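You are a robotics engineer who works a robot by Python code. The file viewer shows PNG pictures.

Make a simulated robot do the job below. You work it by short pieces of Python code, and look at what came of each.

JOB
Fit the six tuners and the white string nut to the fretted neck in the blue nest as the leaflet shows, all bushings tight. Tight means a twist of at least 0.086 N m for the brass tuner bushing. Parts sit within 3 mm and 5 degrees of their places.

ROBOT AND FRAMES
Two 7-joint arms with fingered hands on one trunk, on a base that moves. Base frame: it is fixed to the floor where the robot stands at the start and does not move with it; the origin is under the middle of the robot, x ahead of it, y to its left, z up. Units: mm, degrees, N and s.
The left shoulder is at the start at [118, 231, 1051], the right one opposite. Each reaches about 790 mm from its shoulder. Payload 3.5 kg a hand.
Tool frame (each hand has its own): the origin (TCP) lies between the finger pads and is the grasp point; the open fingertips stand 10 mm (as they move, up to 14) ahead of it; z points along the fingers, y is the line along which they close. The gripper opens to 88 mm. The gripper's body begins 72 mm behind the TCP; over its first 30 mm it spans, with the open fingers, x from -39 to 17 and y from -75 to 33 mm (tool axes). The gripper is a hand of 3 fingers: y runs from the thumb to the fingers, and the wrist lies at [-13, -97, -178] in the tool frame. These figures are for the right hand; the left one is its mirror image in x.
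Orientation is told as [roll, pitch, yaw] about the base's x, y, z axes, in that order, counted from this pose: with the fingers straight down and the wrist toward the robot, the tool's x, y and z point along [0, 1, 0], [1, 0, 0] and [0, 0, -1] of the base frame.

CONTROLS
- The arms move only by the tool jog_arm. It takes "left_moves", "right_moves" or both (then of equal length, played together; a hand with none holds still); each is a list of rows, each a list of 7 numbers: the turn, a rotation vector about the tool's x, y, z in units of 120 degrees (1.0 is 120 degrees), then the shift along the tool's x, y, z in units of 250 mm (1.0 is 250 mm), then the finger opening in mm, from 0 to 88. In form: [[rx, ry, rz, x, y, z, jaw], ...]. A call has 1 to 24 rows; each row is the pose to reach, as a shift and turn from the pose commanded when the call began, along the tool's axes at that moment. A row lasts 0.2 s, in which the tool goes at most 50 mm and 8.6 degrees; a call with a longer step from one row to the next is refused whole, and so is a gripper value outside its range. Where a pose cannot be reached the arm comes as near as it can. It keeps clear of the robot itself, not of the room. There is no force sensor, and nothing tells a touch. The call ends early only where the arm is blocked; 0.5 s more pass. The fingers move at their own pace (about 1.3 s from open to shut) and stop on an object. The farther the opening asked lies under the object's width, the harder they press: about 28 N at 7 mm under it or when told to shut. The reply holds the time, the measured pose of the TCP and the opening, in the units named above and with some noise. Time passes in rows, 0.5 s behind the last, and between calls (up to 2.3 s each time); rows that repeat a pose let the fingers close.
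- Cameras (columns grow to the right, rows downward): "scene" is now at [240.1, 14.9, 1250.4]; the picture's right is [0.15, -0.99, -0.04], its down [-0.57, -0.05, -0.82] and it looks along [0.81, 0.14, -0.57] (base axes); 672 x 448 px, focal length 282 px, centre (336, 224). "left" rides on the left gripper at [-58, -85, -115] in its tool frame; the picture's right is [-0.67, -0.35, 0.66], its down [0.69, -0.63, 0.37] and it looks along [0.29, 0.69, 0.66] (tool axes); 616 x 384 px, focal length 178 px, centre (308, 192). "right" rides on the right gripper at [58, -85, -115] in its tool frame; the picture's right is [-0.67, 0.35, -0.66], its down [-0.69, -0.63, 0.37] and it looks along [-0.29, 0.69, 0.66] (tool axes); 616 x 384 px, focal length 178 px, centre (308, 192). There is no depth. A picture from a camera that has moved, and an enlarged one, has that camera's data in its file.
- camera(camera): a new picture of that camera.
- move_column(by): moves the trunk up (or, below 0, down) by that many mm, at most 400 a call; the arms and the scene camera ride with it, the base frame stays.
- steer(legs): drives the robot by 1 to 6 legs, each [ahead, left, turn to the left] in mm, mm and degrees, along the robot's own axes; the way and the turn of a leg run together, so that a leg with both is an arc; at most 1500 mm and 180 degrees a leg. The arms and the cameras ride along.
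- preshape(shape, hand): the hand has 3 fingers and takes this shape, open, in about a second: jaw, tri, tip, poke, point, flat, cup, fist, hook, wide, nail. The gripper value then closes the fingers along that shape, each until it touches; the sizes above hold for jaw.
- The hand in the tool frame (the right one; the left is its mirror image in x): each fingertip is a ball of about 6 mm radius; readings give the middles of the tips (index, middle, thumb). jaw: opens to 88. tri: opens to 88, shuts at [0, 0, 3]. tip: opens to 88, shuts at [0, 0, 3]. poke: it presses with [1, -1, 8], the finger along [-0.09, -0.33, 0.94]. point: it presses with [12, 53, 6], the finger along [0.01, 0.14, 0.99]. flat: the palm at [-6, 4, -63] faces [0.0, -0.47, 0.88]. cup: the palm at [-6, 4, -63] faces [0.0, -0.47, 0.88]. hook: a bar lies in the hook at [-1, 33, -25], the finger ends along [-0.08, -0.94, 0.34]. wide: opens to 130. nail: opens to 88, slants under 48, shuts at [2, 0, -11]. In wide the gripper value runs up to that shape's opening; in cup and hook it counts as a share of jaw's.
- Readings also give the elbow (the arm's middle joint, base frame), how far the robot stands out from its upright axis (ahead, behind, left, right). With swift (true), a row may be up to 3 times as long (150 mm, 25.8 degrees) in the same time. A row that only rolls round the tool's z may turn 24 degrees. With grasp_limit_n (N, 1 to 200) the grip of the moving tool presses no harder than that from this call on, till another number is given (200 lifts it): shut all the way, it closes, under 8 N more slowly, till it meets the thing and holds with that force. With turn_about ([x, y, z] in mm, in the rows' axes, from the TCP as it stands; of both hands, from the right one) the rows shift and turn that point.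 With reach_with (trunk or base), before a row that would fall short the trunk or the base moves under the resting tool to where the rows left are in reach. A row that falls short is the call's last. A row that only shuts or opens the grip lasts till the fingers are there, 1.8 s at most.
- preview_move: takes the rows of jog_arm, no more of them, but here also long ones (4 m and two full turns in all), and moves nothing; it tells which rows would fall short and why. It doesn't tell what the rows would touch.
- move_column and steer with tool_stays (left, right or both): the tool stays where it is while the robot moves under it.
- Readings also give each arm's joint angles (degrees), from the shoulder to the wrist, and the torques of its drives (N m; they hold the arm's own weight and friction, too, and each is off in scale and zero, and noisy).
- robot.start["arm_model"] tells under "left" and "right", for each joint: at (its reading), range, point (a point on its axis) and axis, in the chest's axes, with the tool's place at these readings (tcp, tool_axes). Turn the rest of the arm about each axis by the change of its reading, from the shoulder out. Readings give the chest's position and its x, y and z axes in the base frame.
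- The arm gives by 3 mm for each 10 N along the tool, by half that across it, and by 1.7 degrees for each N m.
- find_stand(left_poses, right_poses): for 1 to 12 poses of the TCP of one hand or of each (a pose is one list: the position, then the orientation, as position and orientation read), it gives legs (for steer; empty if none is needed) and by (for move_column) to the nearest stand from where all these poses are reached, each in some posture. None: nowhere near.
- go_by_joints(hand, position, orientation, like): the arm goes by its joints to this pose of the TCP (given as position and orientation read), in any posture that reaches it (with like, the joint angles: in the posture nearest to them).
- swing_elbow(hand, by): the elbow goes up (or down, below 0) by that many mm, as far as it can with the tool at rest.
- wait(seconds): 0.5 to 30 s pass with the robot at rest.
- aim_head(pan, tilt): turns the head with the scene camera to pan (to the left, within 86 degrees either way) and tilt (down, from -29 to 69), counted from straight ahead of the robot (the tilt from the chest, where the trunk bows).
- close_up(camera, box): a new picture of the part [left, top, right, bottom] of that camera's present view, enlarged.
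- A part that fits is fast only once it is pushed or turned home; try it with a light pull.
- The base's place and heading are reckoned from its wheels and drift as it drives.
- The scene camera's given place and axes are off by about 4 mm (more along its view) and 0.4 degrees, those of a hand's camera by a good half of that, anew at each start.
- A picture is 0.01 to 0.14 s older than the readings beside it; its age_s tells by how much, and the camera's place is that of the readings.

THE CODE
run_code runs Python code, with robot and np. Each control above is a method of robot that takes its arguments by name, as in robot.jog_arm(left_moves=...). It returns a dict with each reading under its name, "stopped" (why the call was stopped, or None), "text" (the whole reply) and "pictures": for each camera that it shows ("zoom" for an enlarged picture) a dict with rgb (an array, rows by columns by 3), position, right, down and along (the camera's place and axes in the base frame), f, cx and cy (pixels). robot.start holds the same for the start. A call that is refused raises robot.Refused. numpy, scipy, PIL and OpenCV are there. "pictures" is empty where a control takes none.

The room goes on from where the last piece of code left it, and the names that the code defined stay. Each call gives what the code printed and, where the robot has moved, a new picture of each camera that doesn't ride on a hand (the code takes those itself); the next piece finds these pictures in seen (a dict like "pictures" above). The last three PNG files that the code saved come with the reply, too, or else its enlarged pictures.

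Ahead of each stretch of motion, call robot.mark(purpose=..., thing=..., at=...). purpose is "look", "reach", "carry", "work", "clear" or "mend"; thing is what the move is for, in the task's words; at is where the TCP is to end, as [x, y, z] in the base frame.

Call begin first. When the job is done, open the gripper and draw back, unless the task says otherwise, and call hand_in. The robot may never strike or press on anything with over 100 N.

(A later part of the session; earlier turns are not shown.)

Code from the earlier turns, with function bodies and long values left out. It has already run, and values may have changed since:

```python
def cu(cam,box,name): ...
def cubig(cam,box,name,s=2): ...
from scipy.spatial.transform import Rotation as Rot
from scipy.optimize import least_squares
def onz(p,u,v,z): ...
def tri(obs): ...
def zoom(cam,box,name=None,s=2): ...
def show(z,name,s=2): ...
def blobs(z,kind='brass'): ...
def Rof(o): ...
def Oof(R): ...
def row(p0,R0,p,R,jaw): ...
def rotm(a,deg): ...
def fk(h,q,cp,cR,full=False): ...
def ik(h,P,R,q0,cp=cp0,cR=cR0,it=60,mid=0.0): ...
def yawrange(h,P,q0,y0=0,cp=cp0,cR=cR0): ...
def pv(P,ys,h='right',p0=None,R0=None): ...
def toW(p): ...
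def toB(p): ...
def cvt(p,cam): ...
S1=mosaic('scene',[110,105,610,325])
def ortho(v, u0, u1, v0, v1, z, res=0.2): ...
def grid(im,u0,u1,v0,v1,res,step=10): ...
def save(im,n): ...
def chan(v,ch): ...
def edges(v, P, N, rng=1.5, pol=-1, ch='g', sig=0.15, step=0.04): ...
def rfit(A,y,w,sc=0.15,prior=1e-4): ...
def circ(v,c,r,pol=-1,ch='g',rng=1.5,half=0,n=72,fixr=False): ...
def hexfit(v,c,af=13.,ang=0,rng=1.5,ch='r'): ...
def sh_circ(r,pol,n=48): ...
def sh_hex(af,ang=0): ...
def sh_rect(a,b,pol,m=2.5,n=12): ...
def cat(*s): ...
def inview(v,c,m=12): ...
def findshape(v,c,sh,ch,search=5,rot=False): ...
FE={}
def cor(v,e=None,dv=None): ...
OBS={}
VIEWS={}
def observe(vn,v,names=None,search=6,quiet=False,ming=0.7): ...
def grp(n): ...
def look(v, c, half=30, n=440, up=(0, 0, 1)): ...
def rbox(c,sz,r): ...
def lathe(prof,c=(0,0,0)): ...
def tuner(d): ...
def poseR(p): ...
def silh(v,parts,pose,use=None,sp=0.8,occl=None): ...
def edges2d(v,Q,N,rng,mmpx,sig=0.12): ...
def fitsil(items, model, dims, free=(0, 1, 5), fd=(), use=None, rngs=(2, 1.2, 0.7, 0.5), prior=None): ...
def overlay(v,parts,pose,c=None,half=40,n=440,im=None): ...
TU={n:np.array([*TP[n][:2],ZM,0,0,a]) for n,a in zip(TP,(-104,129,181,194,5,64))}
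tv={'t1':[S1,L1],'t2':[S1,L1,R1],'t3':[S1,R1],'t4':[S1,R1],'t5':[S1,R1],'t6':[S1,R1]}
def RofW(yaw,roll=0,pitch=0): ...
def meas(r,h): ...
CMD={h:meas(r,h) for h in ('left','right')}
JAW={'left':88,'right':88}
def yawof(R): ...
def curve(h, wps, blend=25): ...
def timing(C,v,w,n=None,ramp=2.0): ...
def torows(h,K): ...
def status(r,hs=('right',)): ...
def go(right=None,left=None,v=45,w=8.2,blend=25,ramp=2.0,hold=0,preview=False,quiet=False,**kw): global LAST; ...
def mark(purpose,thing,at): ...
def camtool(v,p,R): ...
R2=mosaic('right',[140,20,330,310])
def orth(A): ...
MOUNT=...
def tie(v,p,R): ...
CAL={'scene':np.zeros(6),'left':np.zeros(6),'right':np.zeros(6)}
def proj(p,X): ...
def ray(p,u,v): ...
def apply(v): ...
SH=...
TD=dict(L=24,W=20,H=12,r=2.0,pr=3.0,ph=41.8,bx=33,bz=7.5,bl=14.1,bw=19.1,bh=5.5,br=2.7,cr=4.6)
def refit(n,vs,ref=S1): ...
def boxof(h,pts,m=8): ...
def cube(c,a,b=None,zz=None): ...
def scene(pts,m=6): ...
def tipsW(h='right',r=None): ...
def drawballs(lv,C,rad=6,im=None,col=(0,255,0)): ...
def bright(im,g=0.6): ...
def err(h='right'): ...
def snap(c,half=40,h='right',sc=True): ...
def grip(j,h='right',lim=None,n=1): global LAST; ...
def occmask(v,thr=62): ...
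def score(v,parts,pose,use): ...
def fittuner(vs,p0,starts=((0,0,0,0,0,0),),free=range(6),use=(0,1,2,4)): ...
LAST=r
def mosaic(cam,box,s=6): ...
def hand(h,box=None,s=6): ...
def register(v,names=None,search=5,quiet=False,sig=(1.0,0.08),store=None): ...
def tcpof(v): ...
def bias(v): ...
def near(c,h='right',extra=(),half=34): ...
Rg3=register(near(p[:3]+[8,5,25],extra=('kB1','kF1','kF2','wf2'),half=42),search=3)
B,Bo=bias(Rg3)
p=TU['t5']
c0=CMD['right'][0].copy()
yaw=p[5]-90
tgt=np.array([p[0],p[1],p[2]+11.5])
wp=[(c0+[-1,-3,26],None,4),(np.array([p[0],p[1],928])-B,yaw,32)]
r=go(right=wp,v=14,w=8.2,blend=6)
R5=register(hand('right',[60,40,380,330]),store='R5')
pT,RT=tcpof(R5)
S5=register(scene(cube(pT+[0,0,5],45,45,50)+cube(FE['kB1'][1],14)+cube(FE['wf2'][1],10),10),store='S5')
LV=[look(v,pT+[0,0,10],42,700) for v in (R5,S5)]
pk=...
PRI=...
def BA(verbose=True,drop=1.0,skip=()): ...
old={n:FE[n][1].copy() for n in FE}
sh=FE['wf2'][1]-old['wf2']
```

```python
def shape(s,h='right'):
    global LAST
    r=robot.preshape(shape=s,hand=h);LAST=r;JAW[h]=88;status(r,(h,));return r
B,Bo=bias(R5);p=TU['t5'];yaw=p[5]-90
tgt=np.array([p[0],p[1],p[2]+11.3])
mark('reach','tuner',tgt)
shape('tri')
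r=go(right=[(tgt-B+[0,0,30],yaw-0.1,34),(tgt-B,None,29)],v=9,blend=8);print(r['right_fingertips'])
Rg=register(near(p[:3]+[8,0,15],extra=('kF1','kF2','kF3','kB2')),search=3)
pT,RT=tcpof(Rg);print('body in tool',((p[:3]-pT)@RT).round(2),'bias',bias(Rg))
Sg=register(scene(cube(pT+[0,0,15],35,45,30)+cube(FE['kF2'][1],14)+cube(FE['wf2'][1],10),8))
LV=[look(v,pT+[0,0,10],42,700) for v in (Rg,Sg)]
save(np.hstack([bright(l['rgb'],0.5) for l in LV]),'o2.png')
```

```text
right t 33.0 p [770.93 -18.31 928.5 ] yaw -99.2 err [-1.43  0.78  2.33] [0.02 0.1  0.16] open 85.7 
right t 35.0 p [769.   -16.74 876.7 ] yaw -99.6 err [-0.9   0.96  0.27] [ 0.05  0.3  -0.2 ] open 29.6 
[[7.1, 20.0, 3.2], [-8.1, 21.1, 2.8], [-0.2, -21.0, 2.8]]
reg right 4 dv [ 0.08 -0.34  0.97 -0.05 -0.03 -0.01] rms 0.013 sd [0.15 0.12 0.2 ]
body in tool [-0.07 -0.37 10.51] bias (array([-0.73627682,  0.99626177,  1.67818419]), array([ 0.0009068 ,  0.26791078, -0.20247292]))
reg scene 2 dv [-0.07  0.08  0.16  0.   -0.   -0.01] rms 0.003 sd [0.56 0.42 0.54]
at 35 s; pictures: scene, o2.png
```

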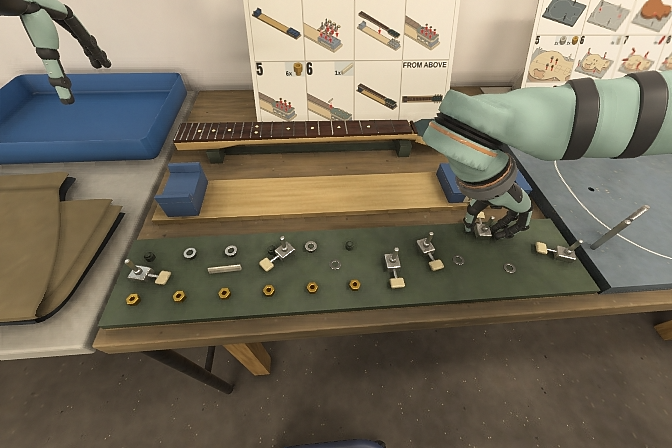

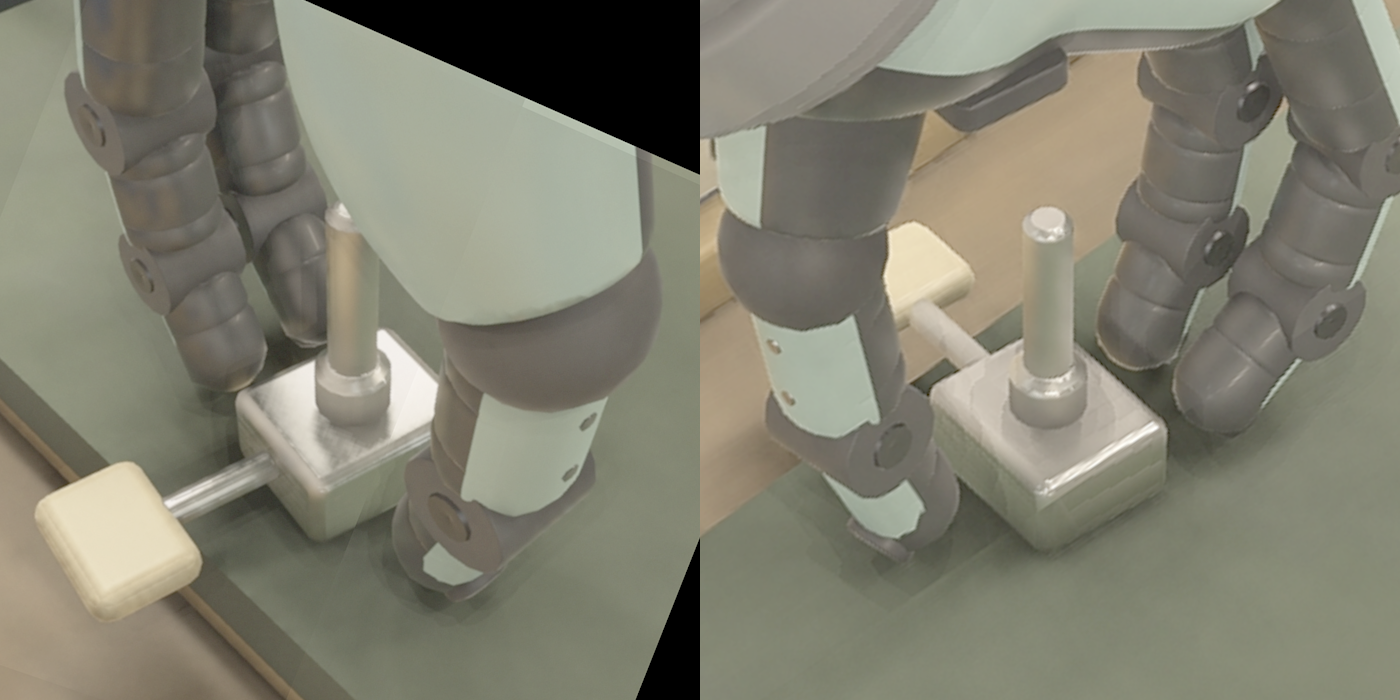

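```python
r=grip(0,lim=8)
Rg2=register(near(p[:3]+[8,0,15],extra=('kF1','kF2','kF3','kB2')),search=3)
Sg2=register(scene(cube(pT+[0,0,15],35,45,30)+cube(FE['kF2'][1],14)+cube(FE['wf2'][1],10),8))
p2=fittuner([Rg2,Sg2],p);pT,RT=tcpof(Rg2);print((p2-p).round(2),'body in tool',((p2[:3]-pT)@RT).round(2),'bias',bias(Rg2))
save(np.hstack([bright(overlay(v,tuner(TD),p2,half=42,n=700)) for v in (Rg2,Sg2)]),'o1.png')
```

```text
right t 36.1 p [769.1  -16.22 876.6 ] yaw -99.6 err [-0.79  1.49  0.17] [ 0.03  0.2  -0.2 ] open 16.5 
[[7.2, 13.1, 3.9], [-7.2, 15.1, 2.5], [0.8, -15.5, 1.8]]
reg right 4 dv [-0.03 -0.36  0.84 -0.04 -0.01  0.03] rms 0.008 sd [0.15 0.12 0.2 ]
reg scene 2 dv [-0.06  0.08  0.12  0.   -0.   -0.01] rms 0.003 sd [0.56 0.42 0.54]
tuner [768.94 -15.18 867.79   0.52  -0.1   -6.57] score 0.54 0.091
[-0.17  1.15  0.19  0.52 -0.1   2.78] body in tool [-0.37 -1.04 10.1 ] bias (array([-0.73026832,  1.43194219,  1.46397026]), array([-0.0085122 ,  0.19104693, -0.16445425]))
at 36 s; pictures: scene, o1.png
```

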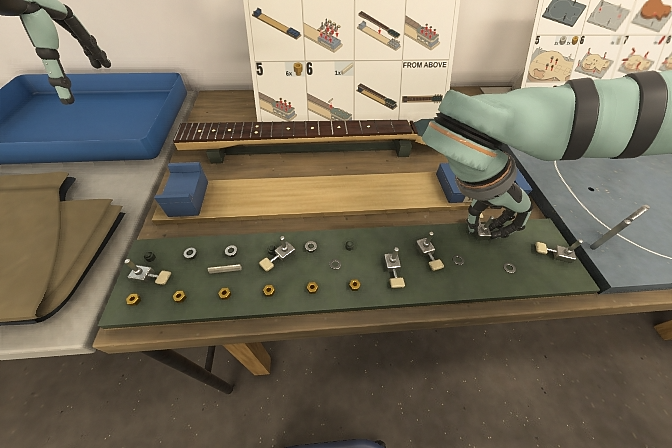

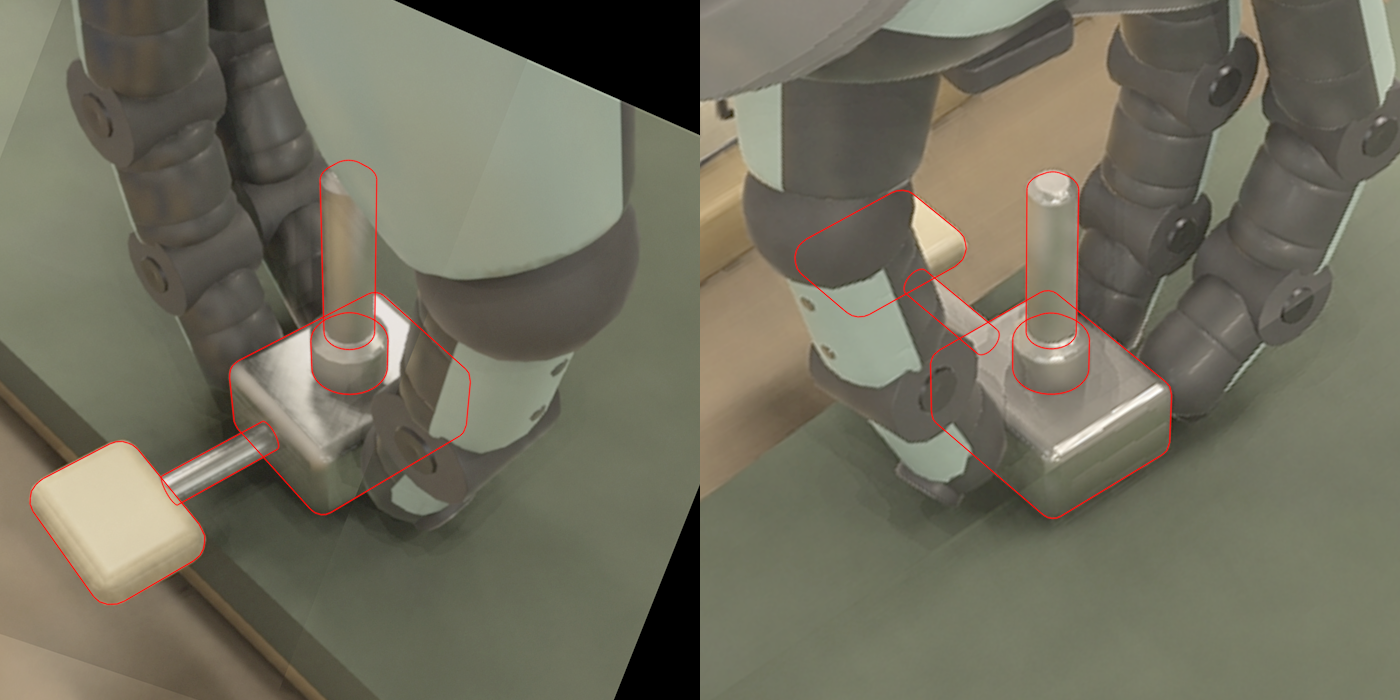

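```python
def inhand(pose,v):
    pT,RT=tcpof(v);return RT.T@(pose[:3]-pT),RT.T@poseR(pose)
def tcp_for(ih,pos,yaw,level=True):
    # tool pose that puts the held part at pos with heading yaw (and upright)
    Ro=rotm([0,0,1],yaw);RT=Ro@ih[1].T
    if not level:
        RT=RofW(yawof(RT))
    return np.array(pos)-RT@ih[0],RT
def partpose(ih,pT,RT): return np.r_[pT+RT@ih[0],Rot.from_matrix(RT@ih[1]).as_euler('xyz',degrees=True)]
NY=np.degrees(np.arctan2(*(FE['kB3'][1]+FE['kF3'][1]-FE['kB1'][1]-FE['kF1'][1])[[0,1]]*[1,-1]));print('nest yaw',NY)
IH=inhand(p2,Rg2);B,Bo=bias(Rg2)
k=FE['kB3'][1];pt,Rt=tcp_for(IH,k+[0,0,6],NY,level=False)
mark('carry','tuner',pt-[0,0,9])
c0=CMD['right'][0].copy()
r=go(right=[(c0+[0,0,45],None,None),(pt-B+[0,0,16],Rt,None),(pt-B,None,None)],v=22,blend=22)
def nestview(h='right'):
    pts=[q for n in FE if n[0]=='k' for q in cube(FE[n][1],14,12,0.1)]+cube(meas(LAST,h)[0],42,42,14)
    b=boxof(h,pts,3);return hand(h,[max(b[0],60),b[1],min(b[2],400),min(b[3],340)])
Rh=register(nestview(),search=3);pT,RT=tcpof(Rh);print('bias',bias(Rh))
Sh=register(scene(cube(k,60,90,5)+cube(k+[0,0,40],25),4))
ph=fittuner([Rh,Sh],partpose(IH,pT,RT));print('vs pred',(ph-partpose(IH,pT,RT)).round(2),'vs pocket',(ph[:3]-k).round(2))
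save(np.hstack([bright(overlay(v,tuner(TD),ph,half=50,n=700)) for v in (Rh,Sh)]),'o1.png');show(Rh,'R.png',0.6)
```

```text
nest yaw 0.1586577958761624
right t 38.7 p [900.36 -99.7  905.5 ] yaw -93.1 err [-0.42  0.22  0.7 ] [ 0.01  0.1  -0.16] open 15.9 
reg right 1 dv [-0.46 -0.19  0.29 -0.    0.01 -0.  ] rms 0.001 sd [0.46 0.36 0.87]
bias (array([-0.27972456,  0.74064878,  0.86168355]), array([ 0.00092551,  0.10875077, -0.16401354]))
reg scene 8 dv [-0.55 -0.11  0.16  0.01 -0.03  0.03] rms 0.024 sd [0.18 0.29 0.36]
tuner [900.11 -97.89 896.04   0.72   1.37   0.63] score 0.61 0.088
vs pred [-0.05  0.22  0.48  0.17  1.55  0.64] vs pocket [ 0.38 -0.47  5.88]
at 39 s; pictures: scene, o1.png, R.png
```

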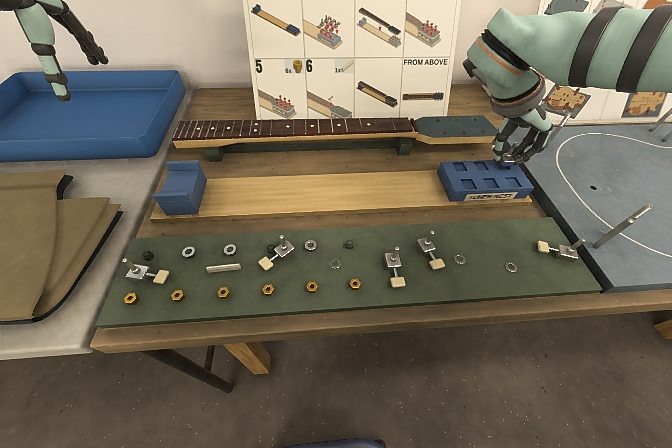

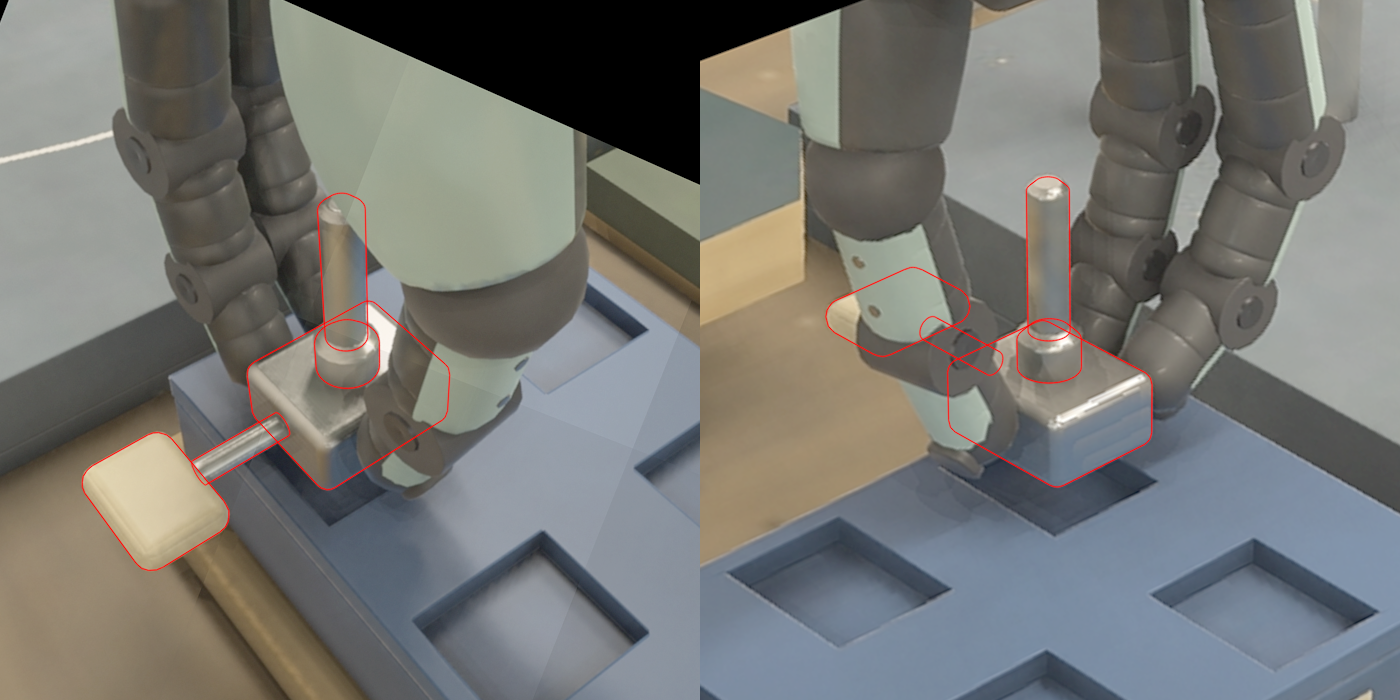

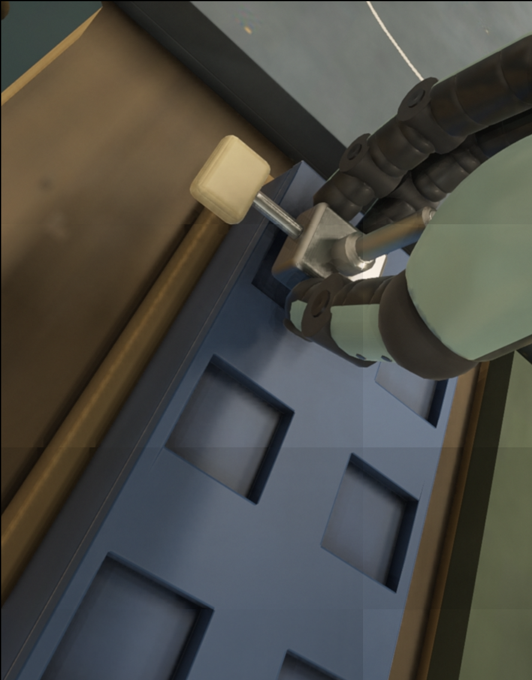

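```python
NC=np.mean([FE[n][1] for n in FE if n[0]=='k'],0);RN=rotm([0,0,1],NY);print(NC)
def nestedges(v):
    out=[]
    for N,hw,T,rng_ in (([1,0,0],37.7,[0,1,0],(-65,55)),([-1,0,0],37.7,[0,1,0],(-65,55)),([0,1,0],69.3,[1,0,0],(-33,33)),([0,-1,0],69.5,[1,0,0],(-33,33))):
        N=RN@N;T=RN@T;P=np.array([NC+N*hw+T*t for t in np.linspace(*rng_,30)]);o,w=edges(v,P,N,1.5,-1,'b');m=w>15
        out.append(round(hw+np.median(o[m]),2) if m.sum()>5 else None)
    return out
for n in ('S1','R2','R3','R4','R5'):print(n,nestedges(VIEWS[n]))
```

```text
[877.61409301 -57.47480607 890.15609053]
S1 [38.26, 38.12, 69.87, 69.98]
R2 [38.24, 37.92, 69.78, 70.16]
R3 [38.46, 38.04, 69.82, 69.69]
R4 [38.46, 38.06, 69.82, 70.3]
R5 [37.91, 37.83, 69.82, 70.17]
at 39 s; pictures: none, as the robot has not moved
```

```python
SEG={}
def addseg(name,a,b,N,pol,ch='b',facing=0,sp=2.0):
    a=np.array(a,float);b=np.array(b,float);n=max(3,int(np.linalg.norm(b-a)/sp))
    SEG[name]=dict(P=np.linspace(a,b,n),T=(b-a)/np.linalg.norm(b-a),N=np.array(N,float),pol=pol,ch=ch,facing=facing)
for i,(N,hw,T,hl) in enumerate((([1,0,0],38,[0,1,0],68),([-1,0,0],38,[0,1,0],68),([0,1,0],69.95,[1,0,0],36),([0,-1,0],69.95,[1,0,0],36))):
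    N=RN@N;T=RN@T;addseg('nest%d'%i,NC+N*hw-T*hl,NC+N*hw+T*hl,N,-1,sp=3)
for n in [n for n in FE if n[0]=='k']:
    for i,(N,hw,T,hl) in enumerate((([1,0,0],12.36,[0,1,0],9),([-1,0,0],12.36,[0,1,0],9),([0,1,0],10.36,[1,0,0],11),([0,-1,0],10.36,[1,0,0],11))):
        N=RN@N;T=RN@T;c=FE[n][1];addseg(n+'_%d'%i,c+N*hw-T*hl,c+N*hw+T*hl,N,1,facing=-1,sp=1.5)
GONE=set()
def register(v,names=None,search=4,quiet=False,sig=None,store=None,segs=True):
    sig=sig or ((0.5,0.06) if v['cam']=='scene' else (0.9,0.08))
    v['dv']=np.zeros(6);apply(v);H_,W_=v['rgb'].shape[:2];s=None
    for it,(srch,rg) in enumerate(((search,2.2),(1.0,1.0),(0.6,0.5))):
        ob=[]
        for n in (names if names is not None else FE):
            k,c=FE[n]
            if n in GONE or (k=='pock' and segs) or not inview(v,c,{'dot':5,'hole':7}.get(k,11)): continue
            try: cc,q=findshape(v,c,*SH[k],search=srch)
            except Exception: continue
            if q['good']>0.72 and abs(q['grow'])<0.4 and q['w']>6: ob.append((n,proj(v,cc)))
        EP=[];EM=[];EN=[];EW=[]
        for n,sg in (SEG.items() if segs else ()):
            if n.split('_')[0] in GONE: continue
            P=sg['P']
            if sg['facing'] and sg['facing']*(sg['N']@(v['position']-P.mean(0)))<15: continue
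            if ((P-v['position'])@v['along']).min()<20: continue
            q=proj(v,P);m=(q[:,0]>25)&(q[:,1]>25)&(q[:,0]<W_-25)&(q[:,1]<H_-25);P=P[m]
            if len(P)<2: continue
            o,w=edges(v,P,sg['N'],rg,sg['pol'],sg['ch']);m=w>sg.get('minw',14);P=P[m]
            if len(P)<2: continue
            t=proj(v,P+0.5*sg['T'])-proj(v,P);t/=np.linalg.norm(t,axis=1)[:,None]
            EP.append(P);EM.append(proj(v,P+o[m][:,None]*sg['N']));EN.append(np.c_[-t[:,1],t[:,0]]);EW.append(np.clip(w[m]/40,0,1))
        if not ob and not EP: print('register: nothing found');return v
        X=np.array([FE[n][1] for n,_ in ob]).reshape(-1,3);M=np.array([p for _,p in ob]).reshape(-1,2);wt=(((X-v['position'])@v['along'])/v['f'])[:,None]
        if EP: EP,EM,EN,EW=map(np.concatenate,(EP,EM,EN,EW));ew=((EP-v['position'])@v['along'])/v['f']
        def res(dv,det=False):
            w=dict(f=v['f'],cx=v['cx'],cy=v['cy'],**cor(v,None,dv));e=((proj(w,X)-M)*wt).ravel()
            e2=((proj(w,EP)-EM)*EN).sum(1)*ew if len(EP) else np.zeros(0)
            if det:return e,e2
            sc=(0.5,0.2,0.1)[it];rob=lambda x:np.sign(x)*sc*np.sqrt(np.log1p((x/sc)**2))
            return np.r_[rob(e)/0.05,rob(e2)*(EW if len(e2) else 1)/0.18,dv[:3]/sig[0],dv[3:]/sig[1]]
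        s=least_squares(res,v['dv']);v['dv']=s.x;apply(v)
    e,e2=res(s.x,True);v['sd']=np.sqrt(np.diag(np.linalg.inv(s.jac.T@s.jac)))
    if not quiet: print('reg',v['cam'],len(ob),int((np.abs(e2)<0.15).sum()),'/',len(e2),'dv',s.x.round(2),'med %.3f %.3f'%(np.median(np.abs(e)) if len(e) else 0,np.median(np.abs(e2)) if len(e2) else 0),'sd',v['sd'][:3].round(2))
    return v
register(Rh);register(Sh);pT,RT=tcpof(Rh);print(bias(Rh))
for vs in ([Rh],[Sh],[Rh,Sh]):
    ph=fittuner(vs,ph);print('vs pocket',(ph[:3]-k).round(2))
```

```text
reg right 0 136 / 157 dv [ 0.19  0.04  0.72  0.01  0.12 -0.03] med 0.000 0.039 sd [0.13 0.18 0.2 ]
reg scene 3 217 / 257 dv [-0.01  0.17  0.06 -0.02  0.    0.  ] med 0.010 0.047 sd [0.17 0.21 0.29]
(array([0.11587447, 1.01293013, 1.39135655]), array([ 0.01097182,  0.2168426 , -0.18811935]))
tuner [900.3  -98.1  895.89   0.21   1.47   0.52] score 0.67 0.097
vs pocket [ 0.58 -0.67  5.73]
tuner [899.45 -97.19 896.68   0.98   1.71   0.27] score 0.56 0.069
vs pocket [-0.28  0.24  6.53]
tuner [900.33 -98.02 895.94   0.57   1.35   0.59] score 0.62 0.087
vs pocket [ 0.6  -0.6   5.78]
at 39 s; pictures: none, as the robot has not moved
```

```python
def partmove(ph,pos,yaw,h='right',v=None):
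    # commanded tool pose after the held part (now at pose ph, seen in hand view v) goes to pos, upright, heading yaw
    pT,RT=tcpof(v);dR=rotm([0,0,1],yaw)@poseR(ph).T
    pn=np.array(pos)+dR@(pT-ph[:3])
    return CMD[h][0]+(pn-pT),dR@CMD[h][1]
IH=inhand(ph,Rh)
pa,Ra=partmove(ph,k+[0,0,2.0],NY,v=Rh)
r=go(right=[(pa,Ra,None),(pa-[0,0,3.8],None,None)],v=2.5,w=1,blend=1,ramp=1)
Rh=register(nestview());pT,RT=tcpof(Rh);print('bias',bias(Rh))
Sh=register(scene(cube(k,60,90,5)+cube(k+[0,0,40],25),4))
ph=fittuner([Rh,Sh],partpose(IH,pT,RT));print('vs pred',(ph-partpose(IH,pT,RT)).round(2),'vs pocket',(ph[:3]-k).round(2))
save(np.hstack([bright(overlay(v,tuner(TD),ph,half=42,n=700)) for v in (Rh,Sh)]),'o1.png')
```

```text
right t 39.8 p [899.35 -98.67 899.2 ] yaw -93.1 err [-0.58  0.56  1.97] [-0.11 -0.01  0.27] open 15.9 
reg right 0 140 / 155 dv [ 0.06  1.1   0.66  0.04  0.09 -0.02] med 0.000 0.034 sd [0.12 0.17 0.19]
bias (array([-0.48740568,  1.62990735,  3.01859643]), array([-0.07633973,  0.07362296,  0.24399679]))
reg scene 3 210 / 247 dv [-0.04  0.17  0.06 -0.02  0.   -0.  ] med 0.026 0.045 sd [0.17 0.21 0.29]
tuner [899.16 -96.85 890.08   0.16  -0.07   0.48] score 0.60 0.092
vs pred [ 0.02 -0.02  0.09  0.25  0.07 -0.11] vs pocket [-0.57  0.57 -0.08]
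at 40 s; pictures: scene, o1.png
```

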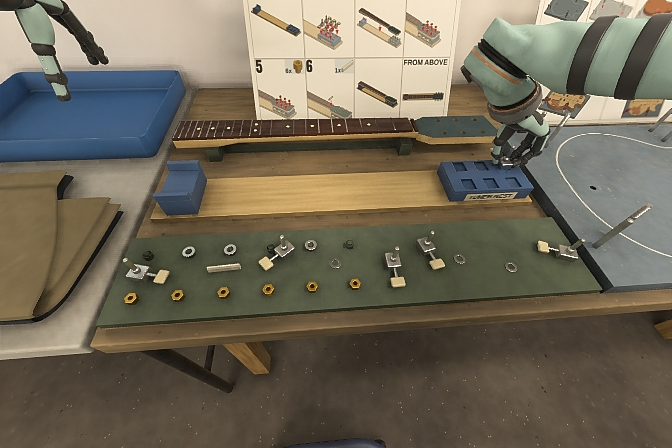

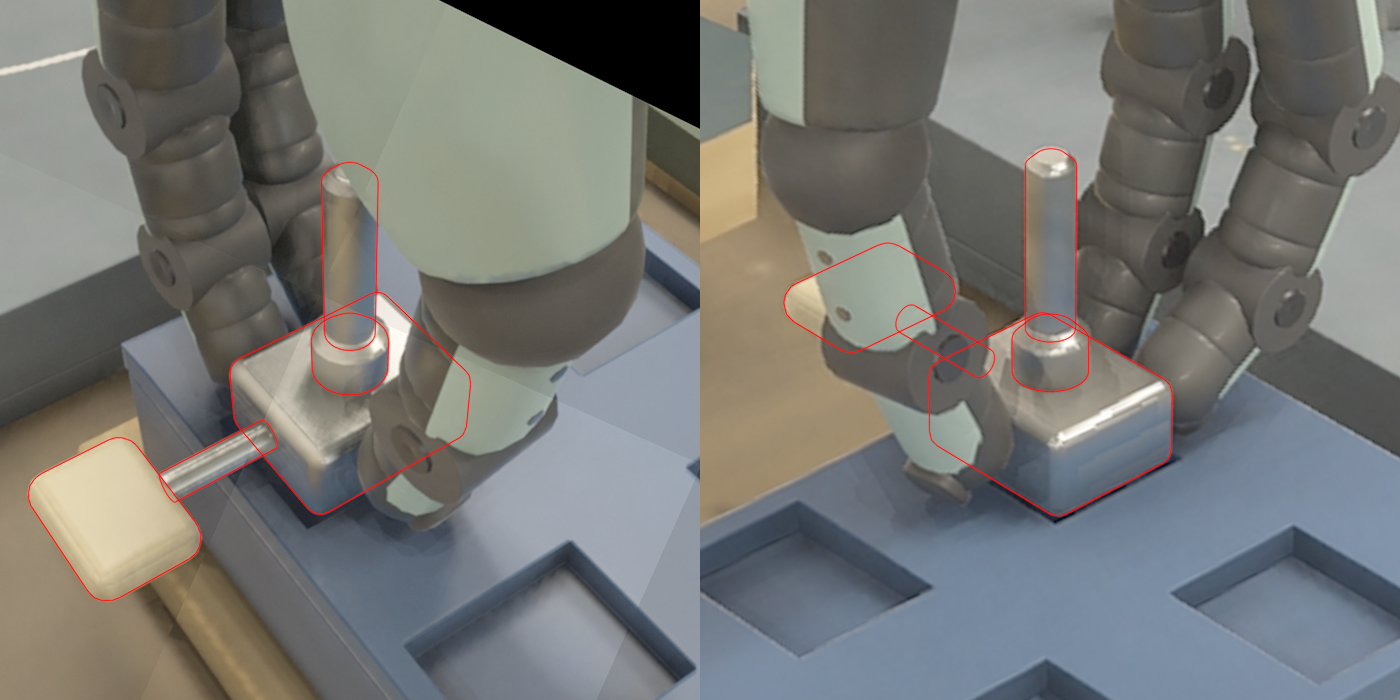

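```python
def measure_tuner(k,IH,pic=True):
    global Rh,Sh
    Rh=register(nestview());pT,RT=tcpof(Rh);print('bias',np.round(bias(Rh),2).tolist())
    Sh=register(scene(cube(k,60,90,5)+cube(k+[0,0,40],25),4))
    ph=fittuner([Rh,Sh],partpose(IH,pT,RT));print('vs pred',(ph-partpose(IH,pT,RT)).round(2),'vs pocket',(ph[:3]-k).round(2))
    if pic: save(np.hstack([bright(overlay(v,tuner(TD),ph,half=42,n=600)) for v in (Rh,Sh)]),'o1.png')
    return ph
c0=CMD['right'][0].copy();Rn=rotm([0,0,1],-0.3)@CMD['right'][1]
r=go(right=[(c0+[0.15,-0.15,1.5],None,None),(c0+[0.6,-0.6,1.5],Rn,None),(c0+[0.6,-0.6,-0.3],None,None)],v=1.0,w=1,blend=0.2,ramp=0.5)
ph=measure_tuner(k,IH)
```

```text
right t 40.8 p [898.68 -99.41 899.6 ] yaw -93.5 err [-1.85  0.42  2.67] [-0.21  0.09  0.17] open 15.8 
reg right 0 131 / 154 dv [ 0.25  0.98  0.25  0.04  0.08 -0.06] med 0.000 0.040 sd [0.12 0.18 0.2 ]
bias [[-0.87, 1.14, 3.12], [-0.17, 0.17, 0.1]]
reg scene 3 209 / 244 dv [ 0.04  0.15 -0.03 -0.02  0.   -0.  ] med 0.014 0.046 sd [0.17 0.21 0.29]
tuner [899.13 -97.84 889.71   0.09   0.96   0.26] score 0.59 0.098
vs pred [-0.22  0.1  -0.08  0.28  1.    0.11] vs pocket [-0.6  -0.41 -0.45]
at 41 s; pictures: scene, o1.png
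```

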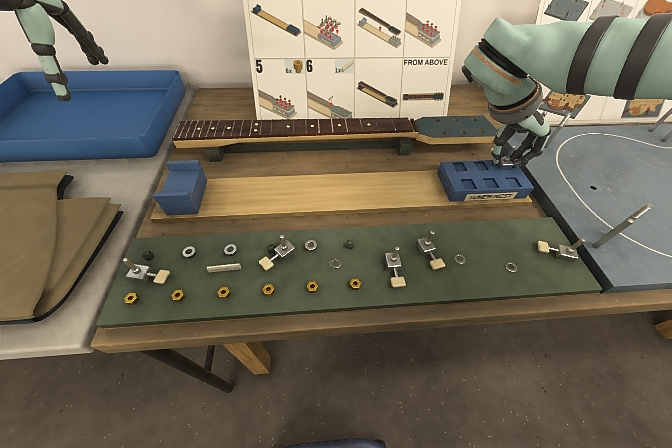

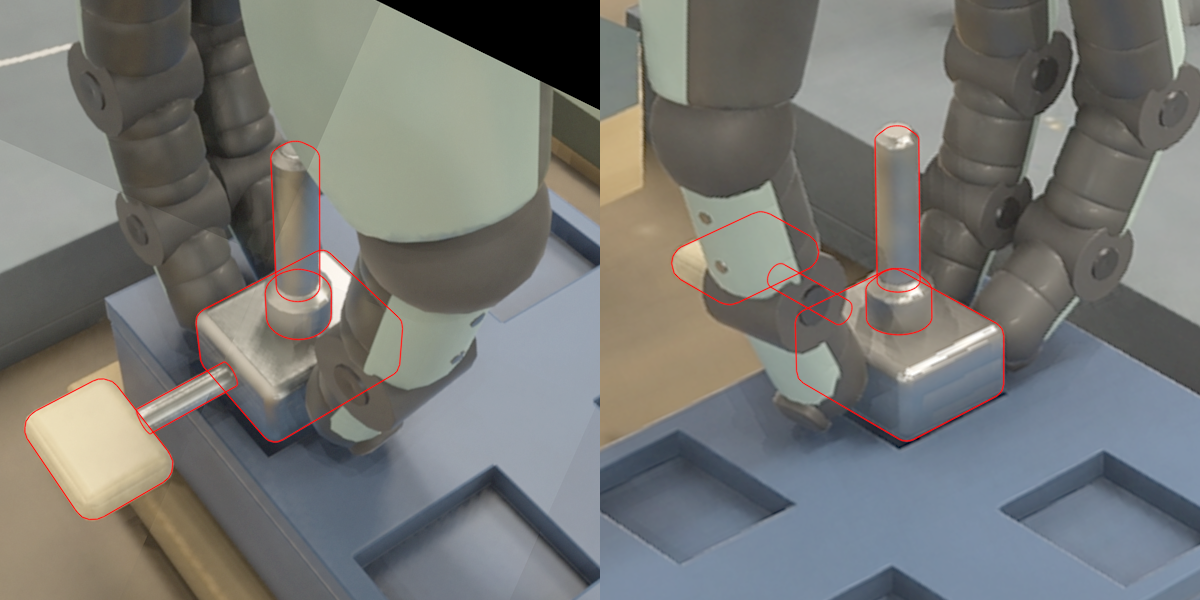

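```python
c0=CMD['right'][0].copy()
r=go(right=[(c0+[0.5,0.1,1.0],None,None),(c0+[1.3,0.25,1.0],None,None),(c0+[1.2,0.25,-0.2],None,None)],v=1.0,w=1,blend=0.2,ramp=0.5)
ph=measure_tuner(k,IH)
```

```text
right t 41.8 p [900.24 -97.48 897.8 ] yaw -93.6 err [-1.49  2.1   1.07] [-0.21  0.09  0.07] open 15.8 
reg right 0 135 / 152 dv [ 0.27 -0.06  1.56  0.02  0.1  -0.03] med 0.000 0.044 sd [0.13 0.18 0.2 ]
bias [[-0.78, 1.1, 3.04], [-0.19, 0.19, 0.04]]
reg scene 3 213 / 249 dv [-0.04  0.15  0.04 -0.02 -0.   -0.  ] med 0.007 0.047 sd [0.17 0.21 0.29]
tuner [900.34 -97.7  889.46  -0.21   0.67   0.21] score 0.60 0.089
vs pred [-0.3   0.03 -0.04 -0.    0.69  0.13] vs pocket [ 0.62 -0.27 -0.7 ]
at 42 s; pictures: scene, o1.png
```

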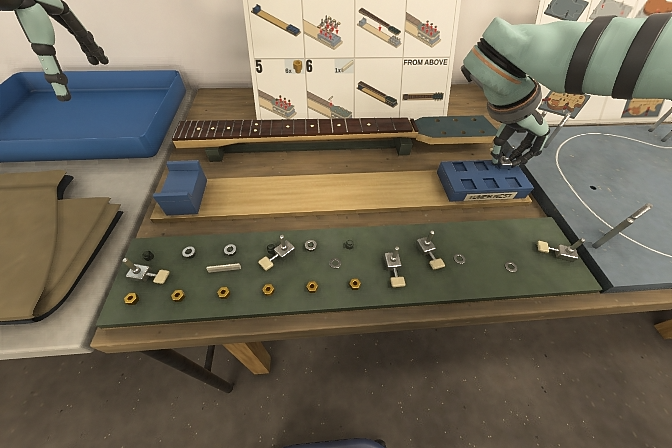

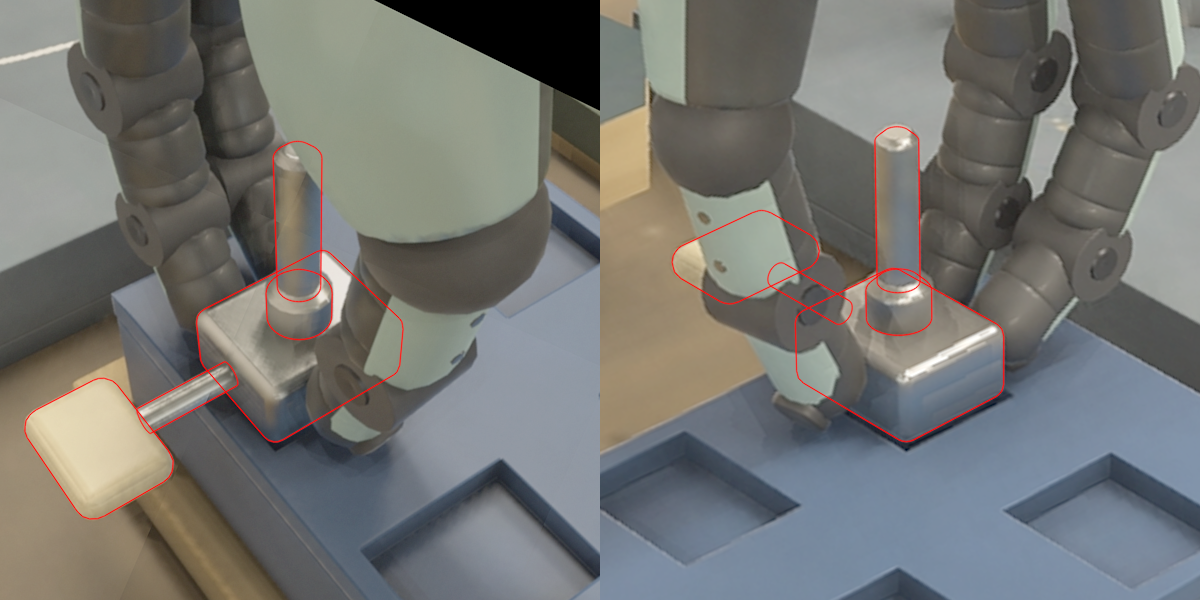

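```python
c0=CMD['right'][0].copy()
r=go(right=[(c0+[-0.55,0.2,0],None,None),(c0+[-0.55,0.2,-2.5],None,None)],v=1.3,w=1,blend=0.2,ramp=0.5)
ph=measure_tuner(k,IH)
```

```text
right t 42.6 p [898.71 -98.49 897.2 ] yaw -93.5 err [-2.48  0.89  2.97] [-0.11 -0.01  0.17] open 16.0 
reg right 0 132 / 151 dv [ 0.55  0.25  0.89  0.02  0.08 -0.07] med 0.000 0.041 sd [0.12 0.18 0.2 ]
bias [[-0.84, 1.5, 4.86], [-0.09, 0.07, 0.1]]
reg scene 3 211 / 246 dv [ 0.05  0.2  -0.02 -0.02 -0.    0.  ] med 0.010 0.047 sd [0.17 0.21 0.29]
tuner [900.1  -97.42 888.51   0.31  -0.22  -0.6 ] score 0.58 0.095
vs pred [ 0.06 -0.31 -0.31  0.42 -0.08 -0.75] vs pocket [ 0.38  0.01 -1.64]
at 43 s; pictures: scene, o1.png
```

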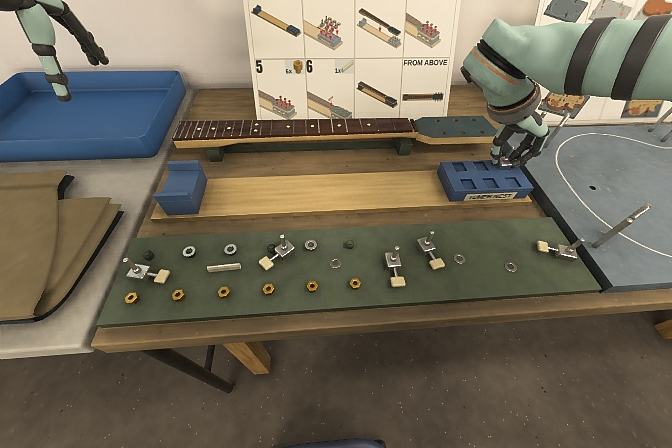

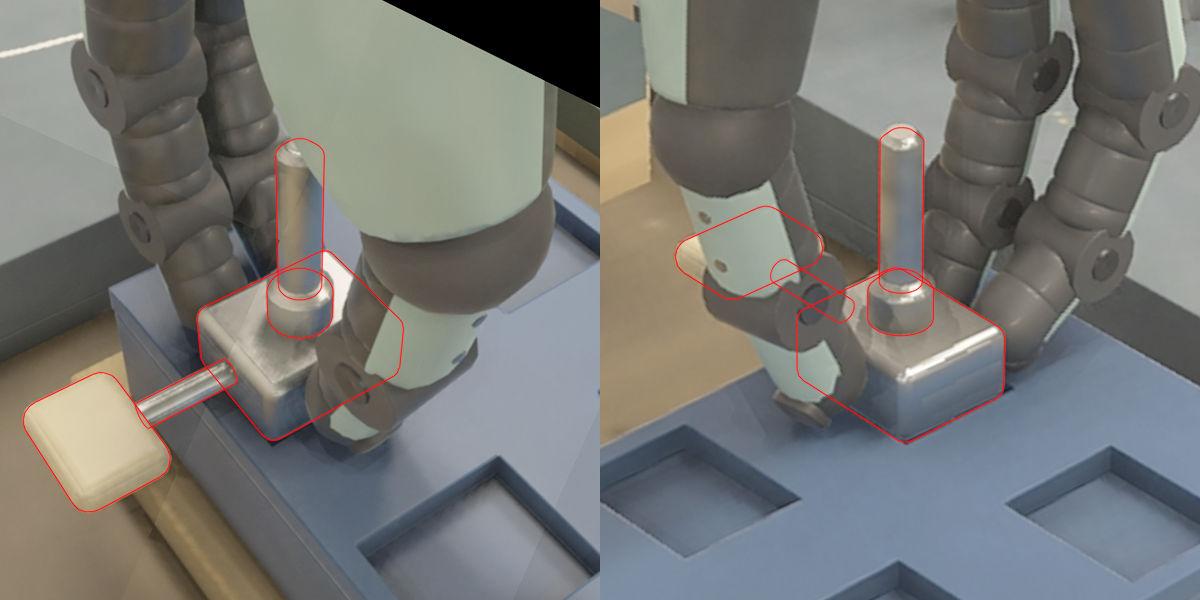

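```python
def rows_abs(h,lst,**kw):
    # lst of (pos,R or None,jaw): explicit rows
    global LAST
    p0,R0=CMD[h];rows=[row(p0,R0,p,R0 if R is None else R,j) for p,R,j in lst]
    r=robot.jog_arm(**{h+'_moves':rows},**kw);LAST=r
    p,R,j=lst[-1];CMD[h]=(np.array(p,float),R0 if R is None else R);JAW[h]=j;status(r,(h,))
    if r['stopped']:print(r['text'])
    return r
c0=CMD['right'][0].copy()
mark('clear','tuner',c0+[0,0,55])
r=rows_abs('right',[(c0+[0,0,1.5],None,0),(c0+[0,0,1.5],None,26)])
ph=measure_tuner(k,(IH[0]+[0,0,3],IH[1]))
```

```text
right t 44.3 p [901.67 -98.53 897.9 ] yaw -93.6 err [0.49 0.84 2.17] [-0.21  0.09  0.07] open 28.1 
reg right 0 130 / 138 dv [-0.4  -0.32  0.28  0.03  0.07 -0.04] med 0.000 0.043 sd [0.12 0.18 0.21]
bias [[0.24, 0.64, 2.94], [-0.17, 0.16, 0.03]]
reg scene 3 209 / 250 dv [-0.03  0.23  0.04 -0.02  0.   -0.  ] med 0.019 0.049 sd [0.17 0.21 0.29]
tuner [900.12 -97.78 885.58   0.09  -0.08   0.29] score 0.47 0.091
vs pred [-1.05  0.25  0.18  0.28 -0.02  0.21] vs pocket [ 0.39 -0.35 -4.57]
at 44 s; pictures: scene, o1.png
```

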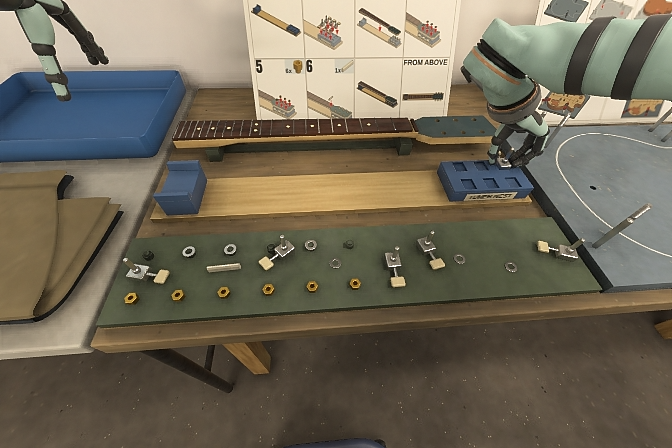

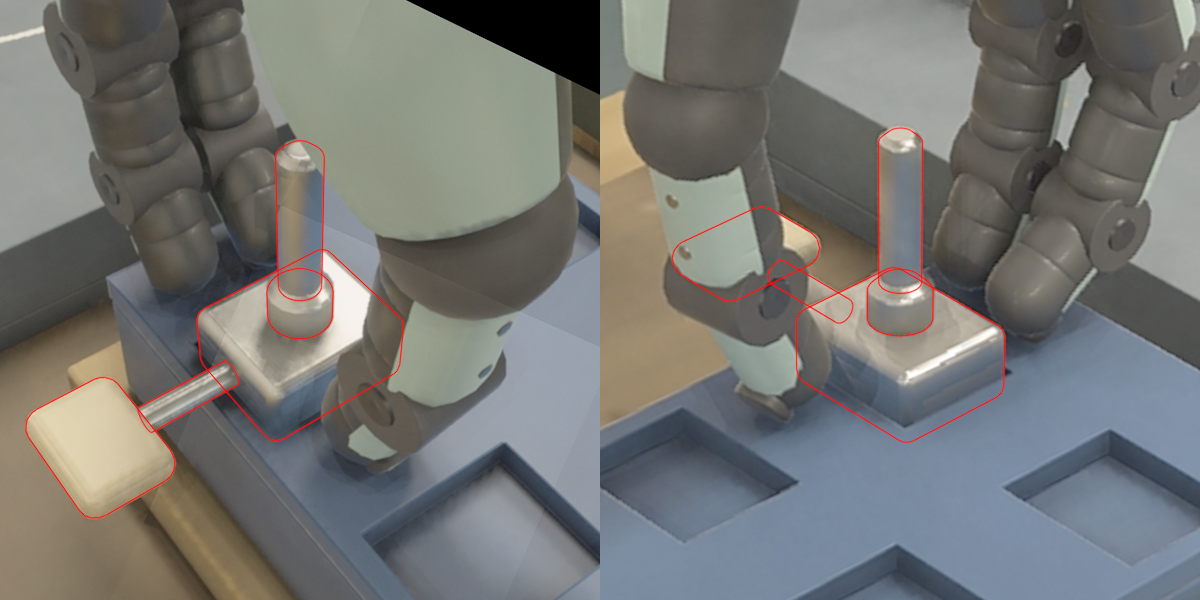

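```python
GONE.add('kB3');SEAT={'kB3':ph}
c=np.array([725,-150,875.])
LV=[look(v,c,70,700) for v in (S1,R2)]
save(np.hstack([bright(l['rgb'],0.6) for l in LV]),'o2.png')
b=(660,800,-220,-90)
save(np.hstack([grid(bright(ortho(v,*b,z,0.25)),*b,0.25,10) for v,z in ((S1,867.5),(R2,867.5))]),'o1.png')
```

```text
at 44 s; pictures: o2.png, o1.png
```

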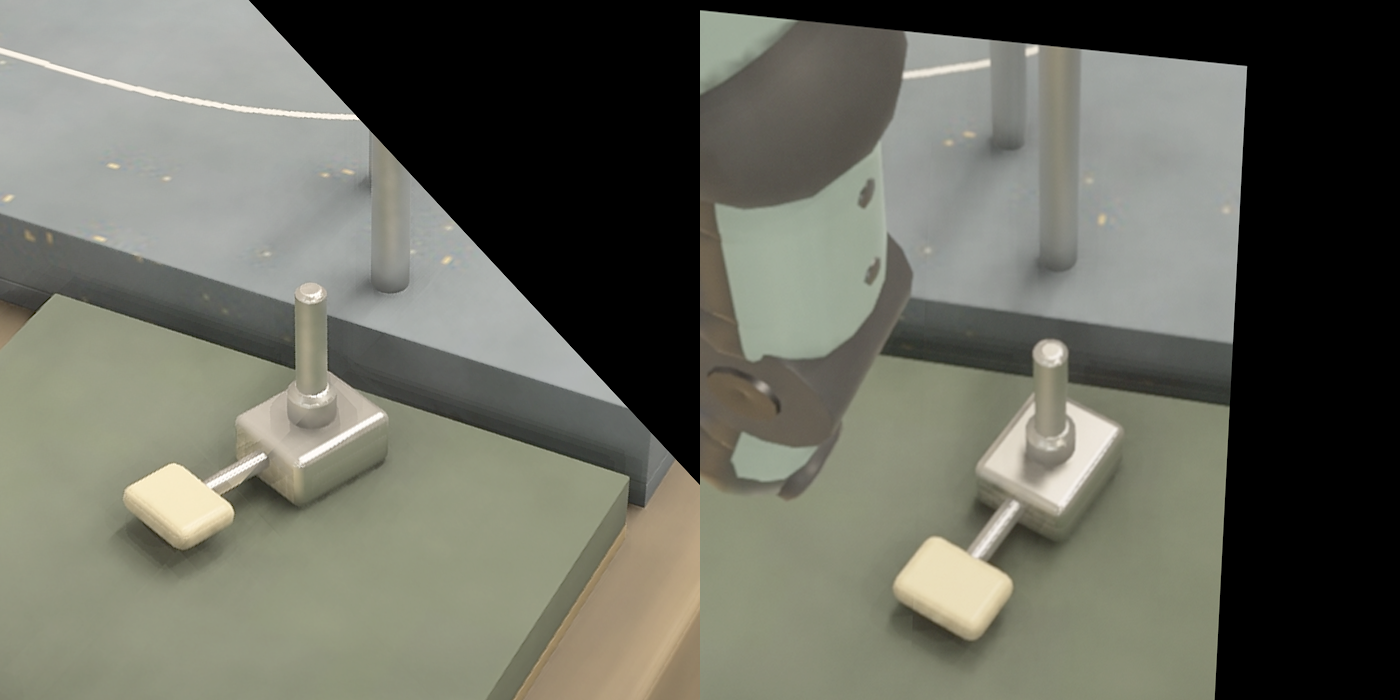

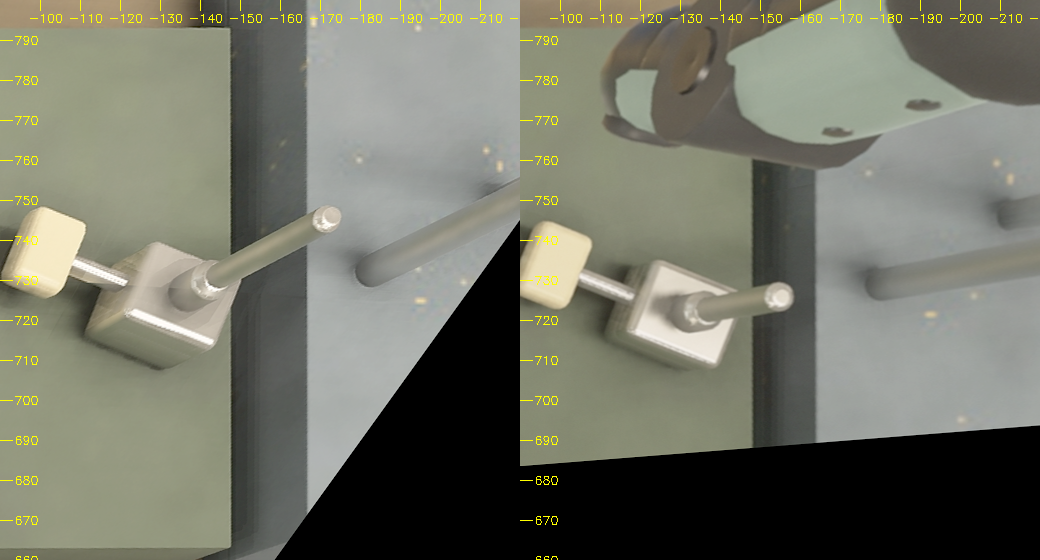

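```python
X,e=tri([(LV[0],390,282),(LV[1],357,260)]);print('stud base',X.round(1),e)
zb=X[2]
print('edge',onz(LV[0],500,368,zb).round(1),onz(LV[1],450,332,zb).round(1),'stud2',onz(LV[1],308,142,zb).round(1))
Sf=apply(cvt(seen['scene'],'scene'))
for z in (940,950,960): print(proj(Sf,[X[0],X[1],z]))
Sx=apply(mosaic('scene',[560,170,672,290]));show(Sx,'S.png',1)
print(proj(Sx,[[X[0],X[1],z] for z in (zb,930,940,950,960)]))
```

```text
stud base [ 727.7 -173.3  875.3] [0.16, 0.16]
edge [ 695.7 -158.   875.3] [ 706.  -157.9  875.3] stud2 [ 744.5 -204.5  875.3]
[630.84993173 220.02623151]
[637.37326619 215.2729944 ]
[644.18275309 210.31125185]
[[206.16474465 459.08700297]
 [386.75266221 327.50135929]
 [424.26402558 300.16865019]
 [463.38554606 271.66269755]
 [504.2231703  241.90630314]]
at 44 s; pictures: S.png
```

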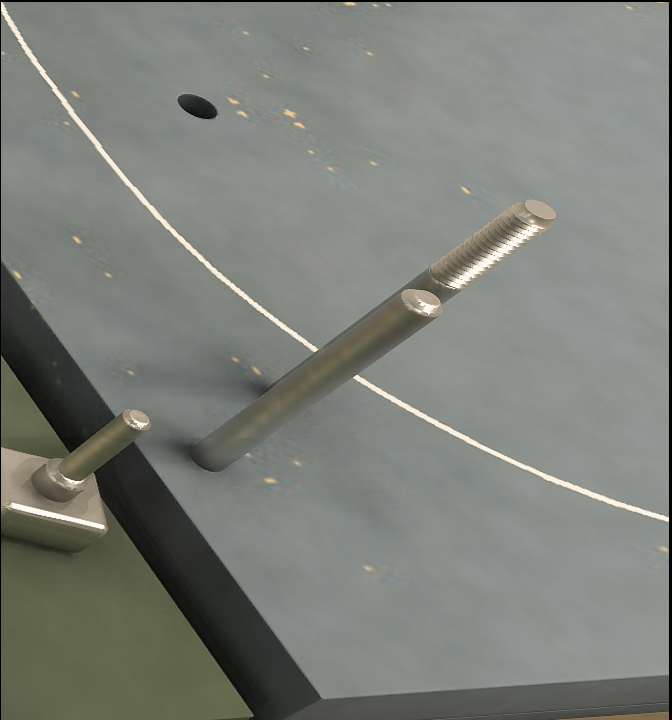

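```python
B0=np.array([-0.6,1.1,2.0])
def reach_tuner(n,yaw,dx=0,zg=11.8,via=None,op=29,zc=948,v=32,preview=False):
    p=TU[n];R=RofW(yaw);tgt=np.array([p[0],p[1],867.5+zg])+R[:,0]*dx;c0=CMD['right'][0].copy()
    wp=[([c0[0],c0[1],zc],None,None)]+(via or [])+[([*(tgt-B0)[:2],zc-8],R,op+3),(tgt-B0+[0,0,22],None,op)]
    if preview: return go(right=wp+[(tgt-B0,None,None)],v=v,blend=14,preview=True)
    mark('reach','tuner',tgt)
    go(right=wp,v=v,blend=14,quiet=True)
    # look on the way in, then finish the descent with the offset taken out
    vv=hand('right',boxof('right',cube(p[:3]+[0,0,15],42,42,20),2))
    return tgt,vv
print(reach_tuner('t6',-24.8,dx=0.5,preview=True))
for n,y in (('t2',37),('t3',-92),('t4',-79.5),('t1',-17.5),('t1',-10)): print(n,reach_tuner(n,y,preview=True))
```

```text
(14, 'every row is in reach')
t2 (23, 'every row is in reach')
t3 (15, 'every row is in reach')
t4 (13, 'every row is in reach')
t1 (25, "right hand would fall short: row 19, 20, 21, 22, 23, 24 (row 19: the arm would meet the robot's body; short by 30.0 mm and 4.0 degrees; no clear posture reaches the last pose from here; it does with the base 0.0 mm ahead and 100.0 to the left; it does with the tool turned by [29.0, 9.0, 0.0] degrees about the base axes; with reach_with the robot looks for a place from which the rows are in reach)")
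t1 (25, "right hand would fall short: row 20, 21, 22, 23, 24 (row 20: the arm would meet the robot's body; short by 31.0 mm and 4.0 degrees; no clear posture reaches the last pose from here; it does with the base 0.0 mm ahead and 100.0 to the left; it does with the tool turned by [27.0, 12.0, 0.0] degrees about the base axes; with reach_with the robot looks for a place from which the rows are in reach)")
at 44 s; pictures: scene
```

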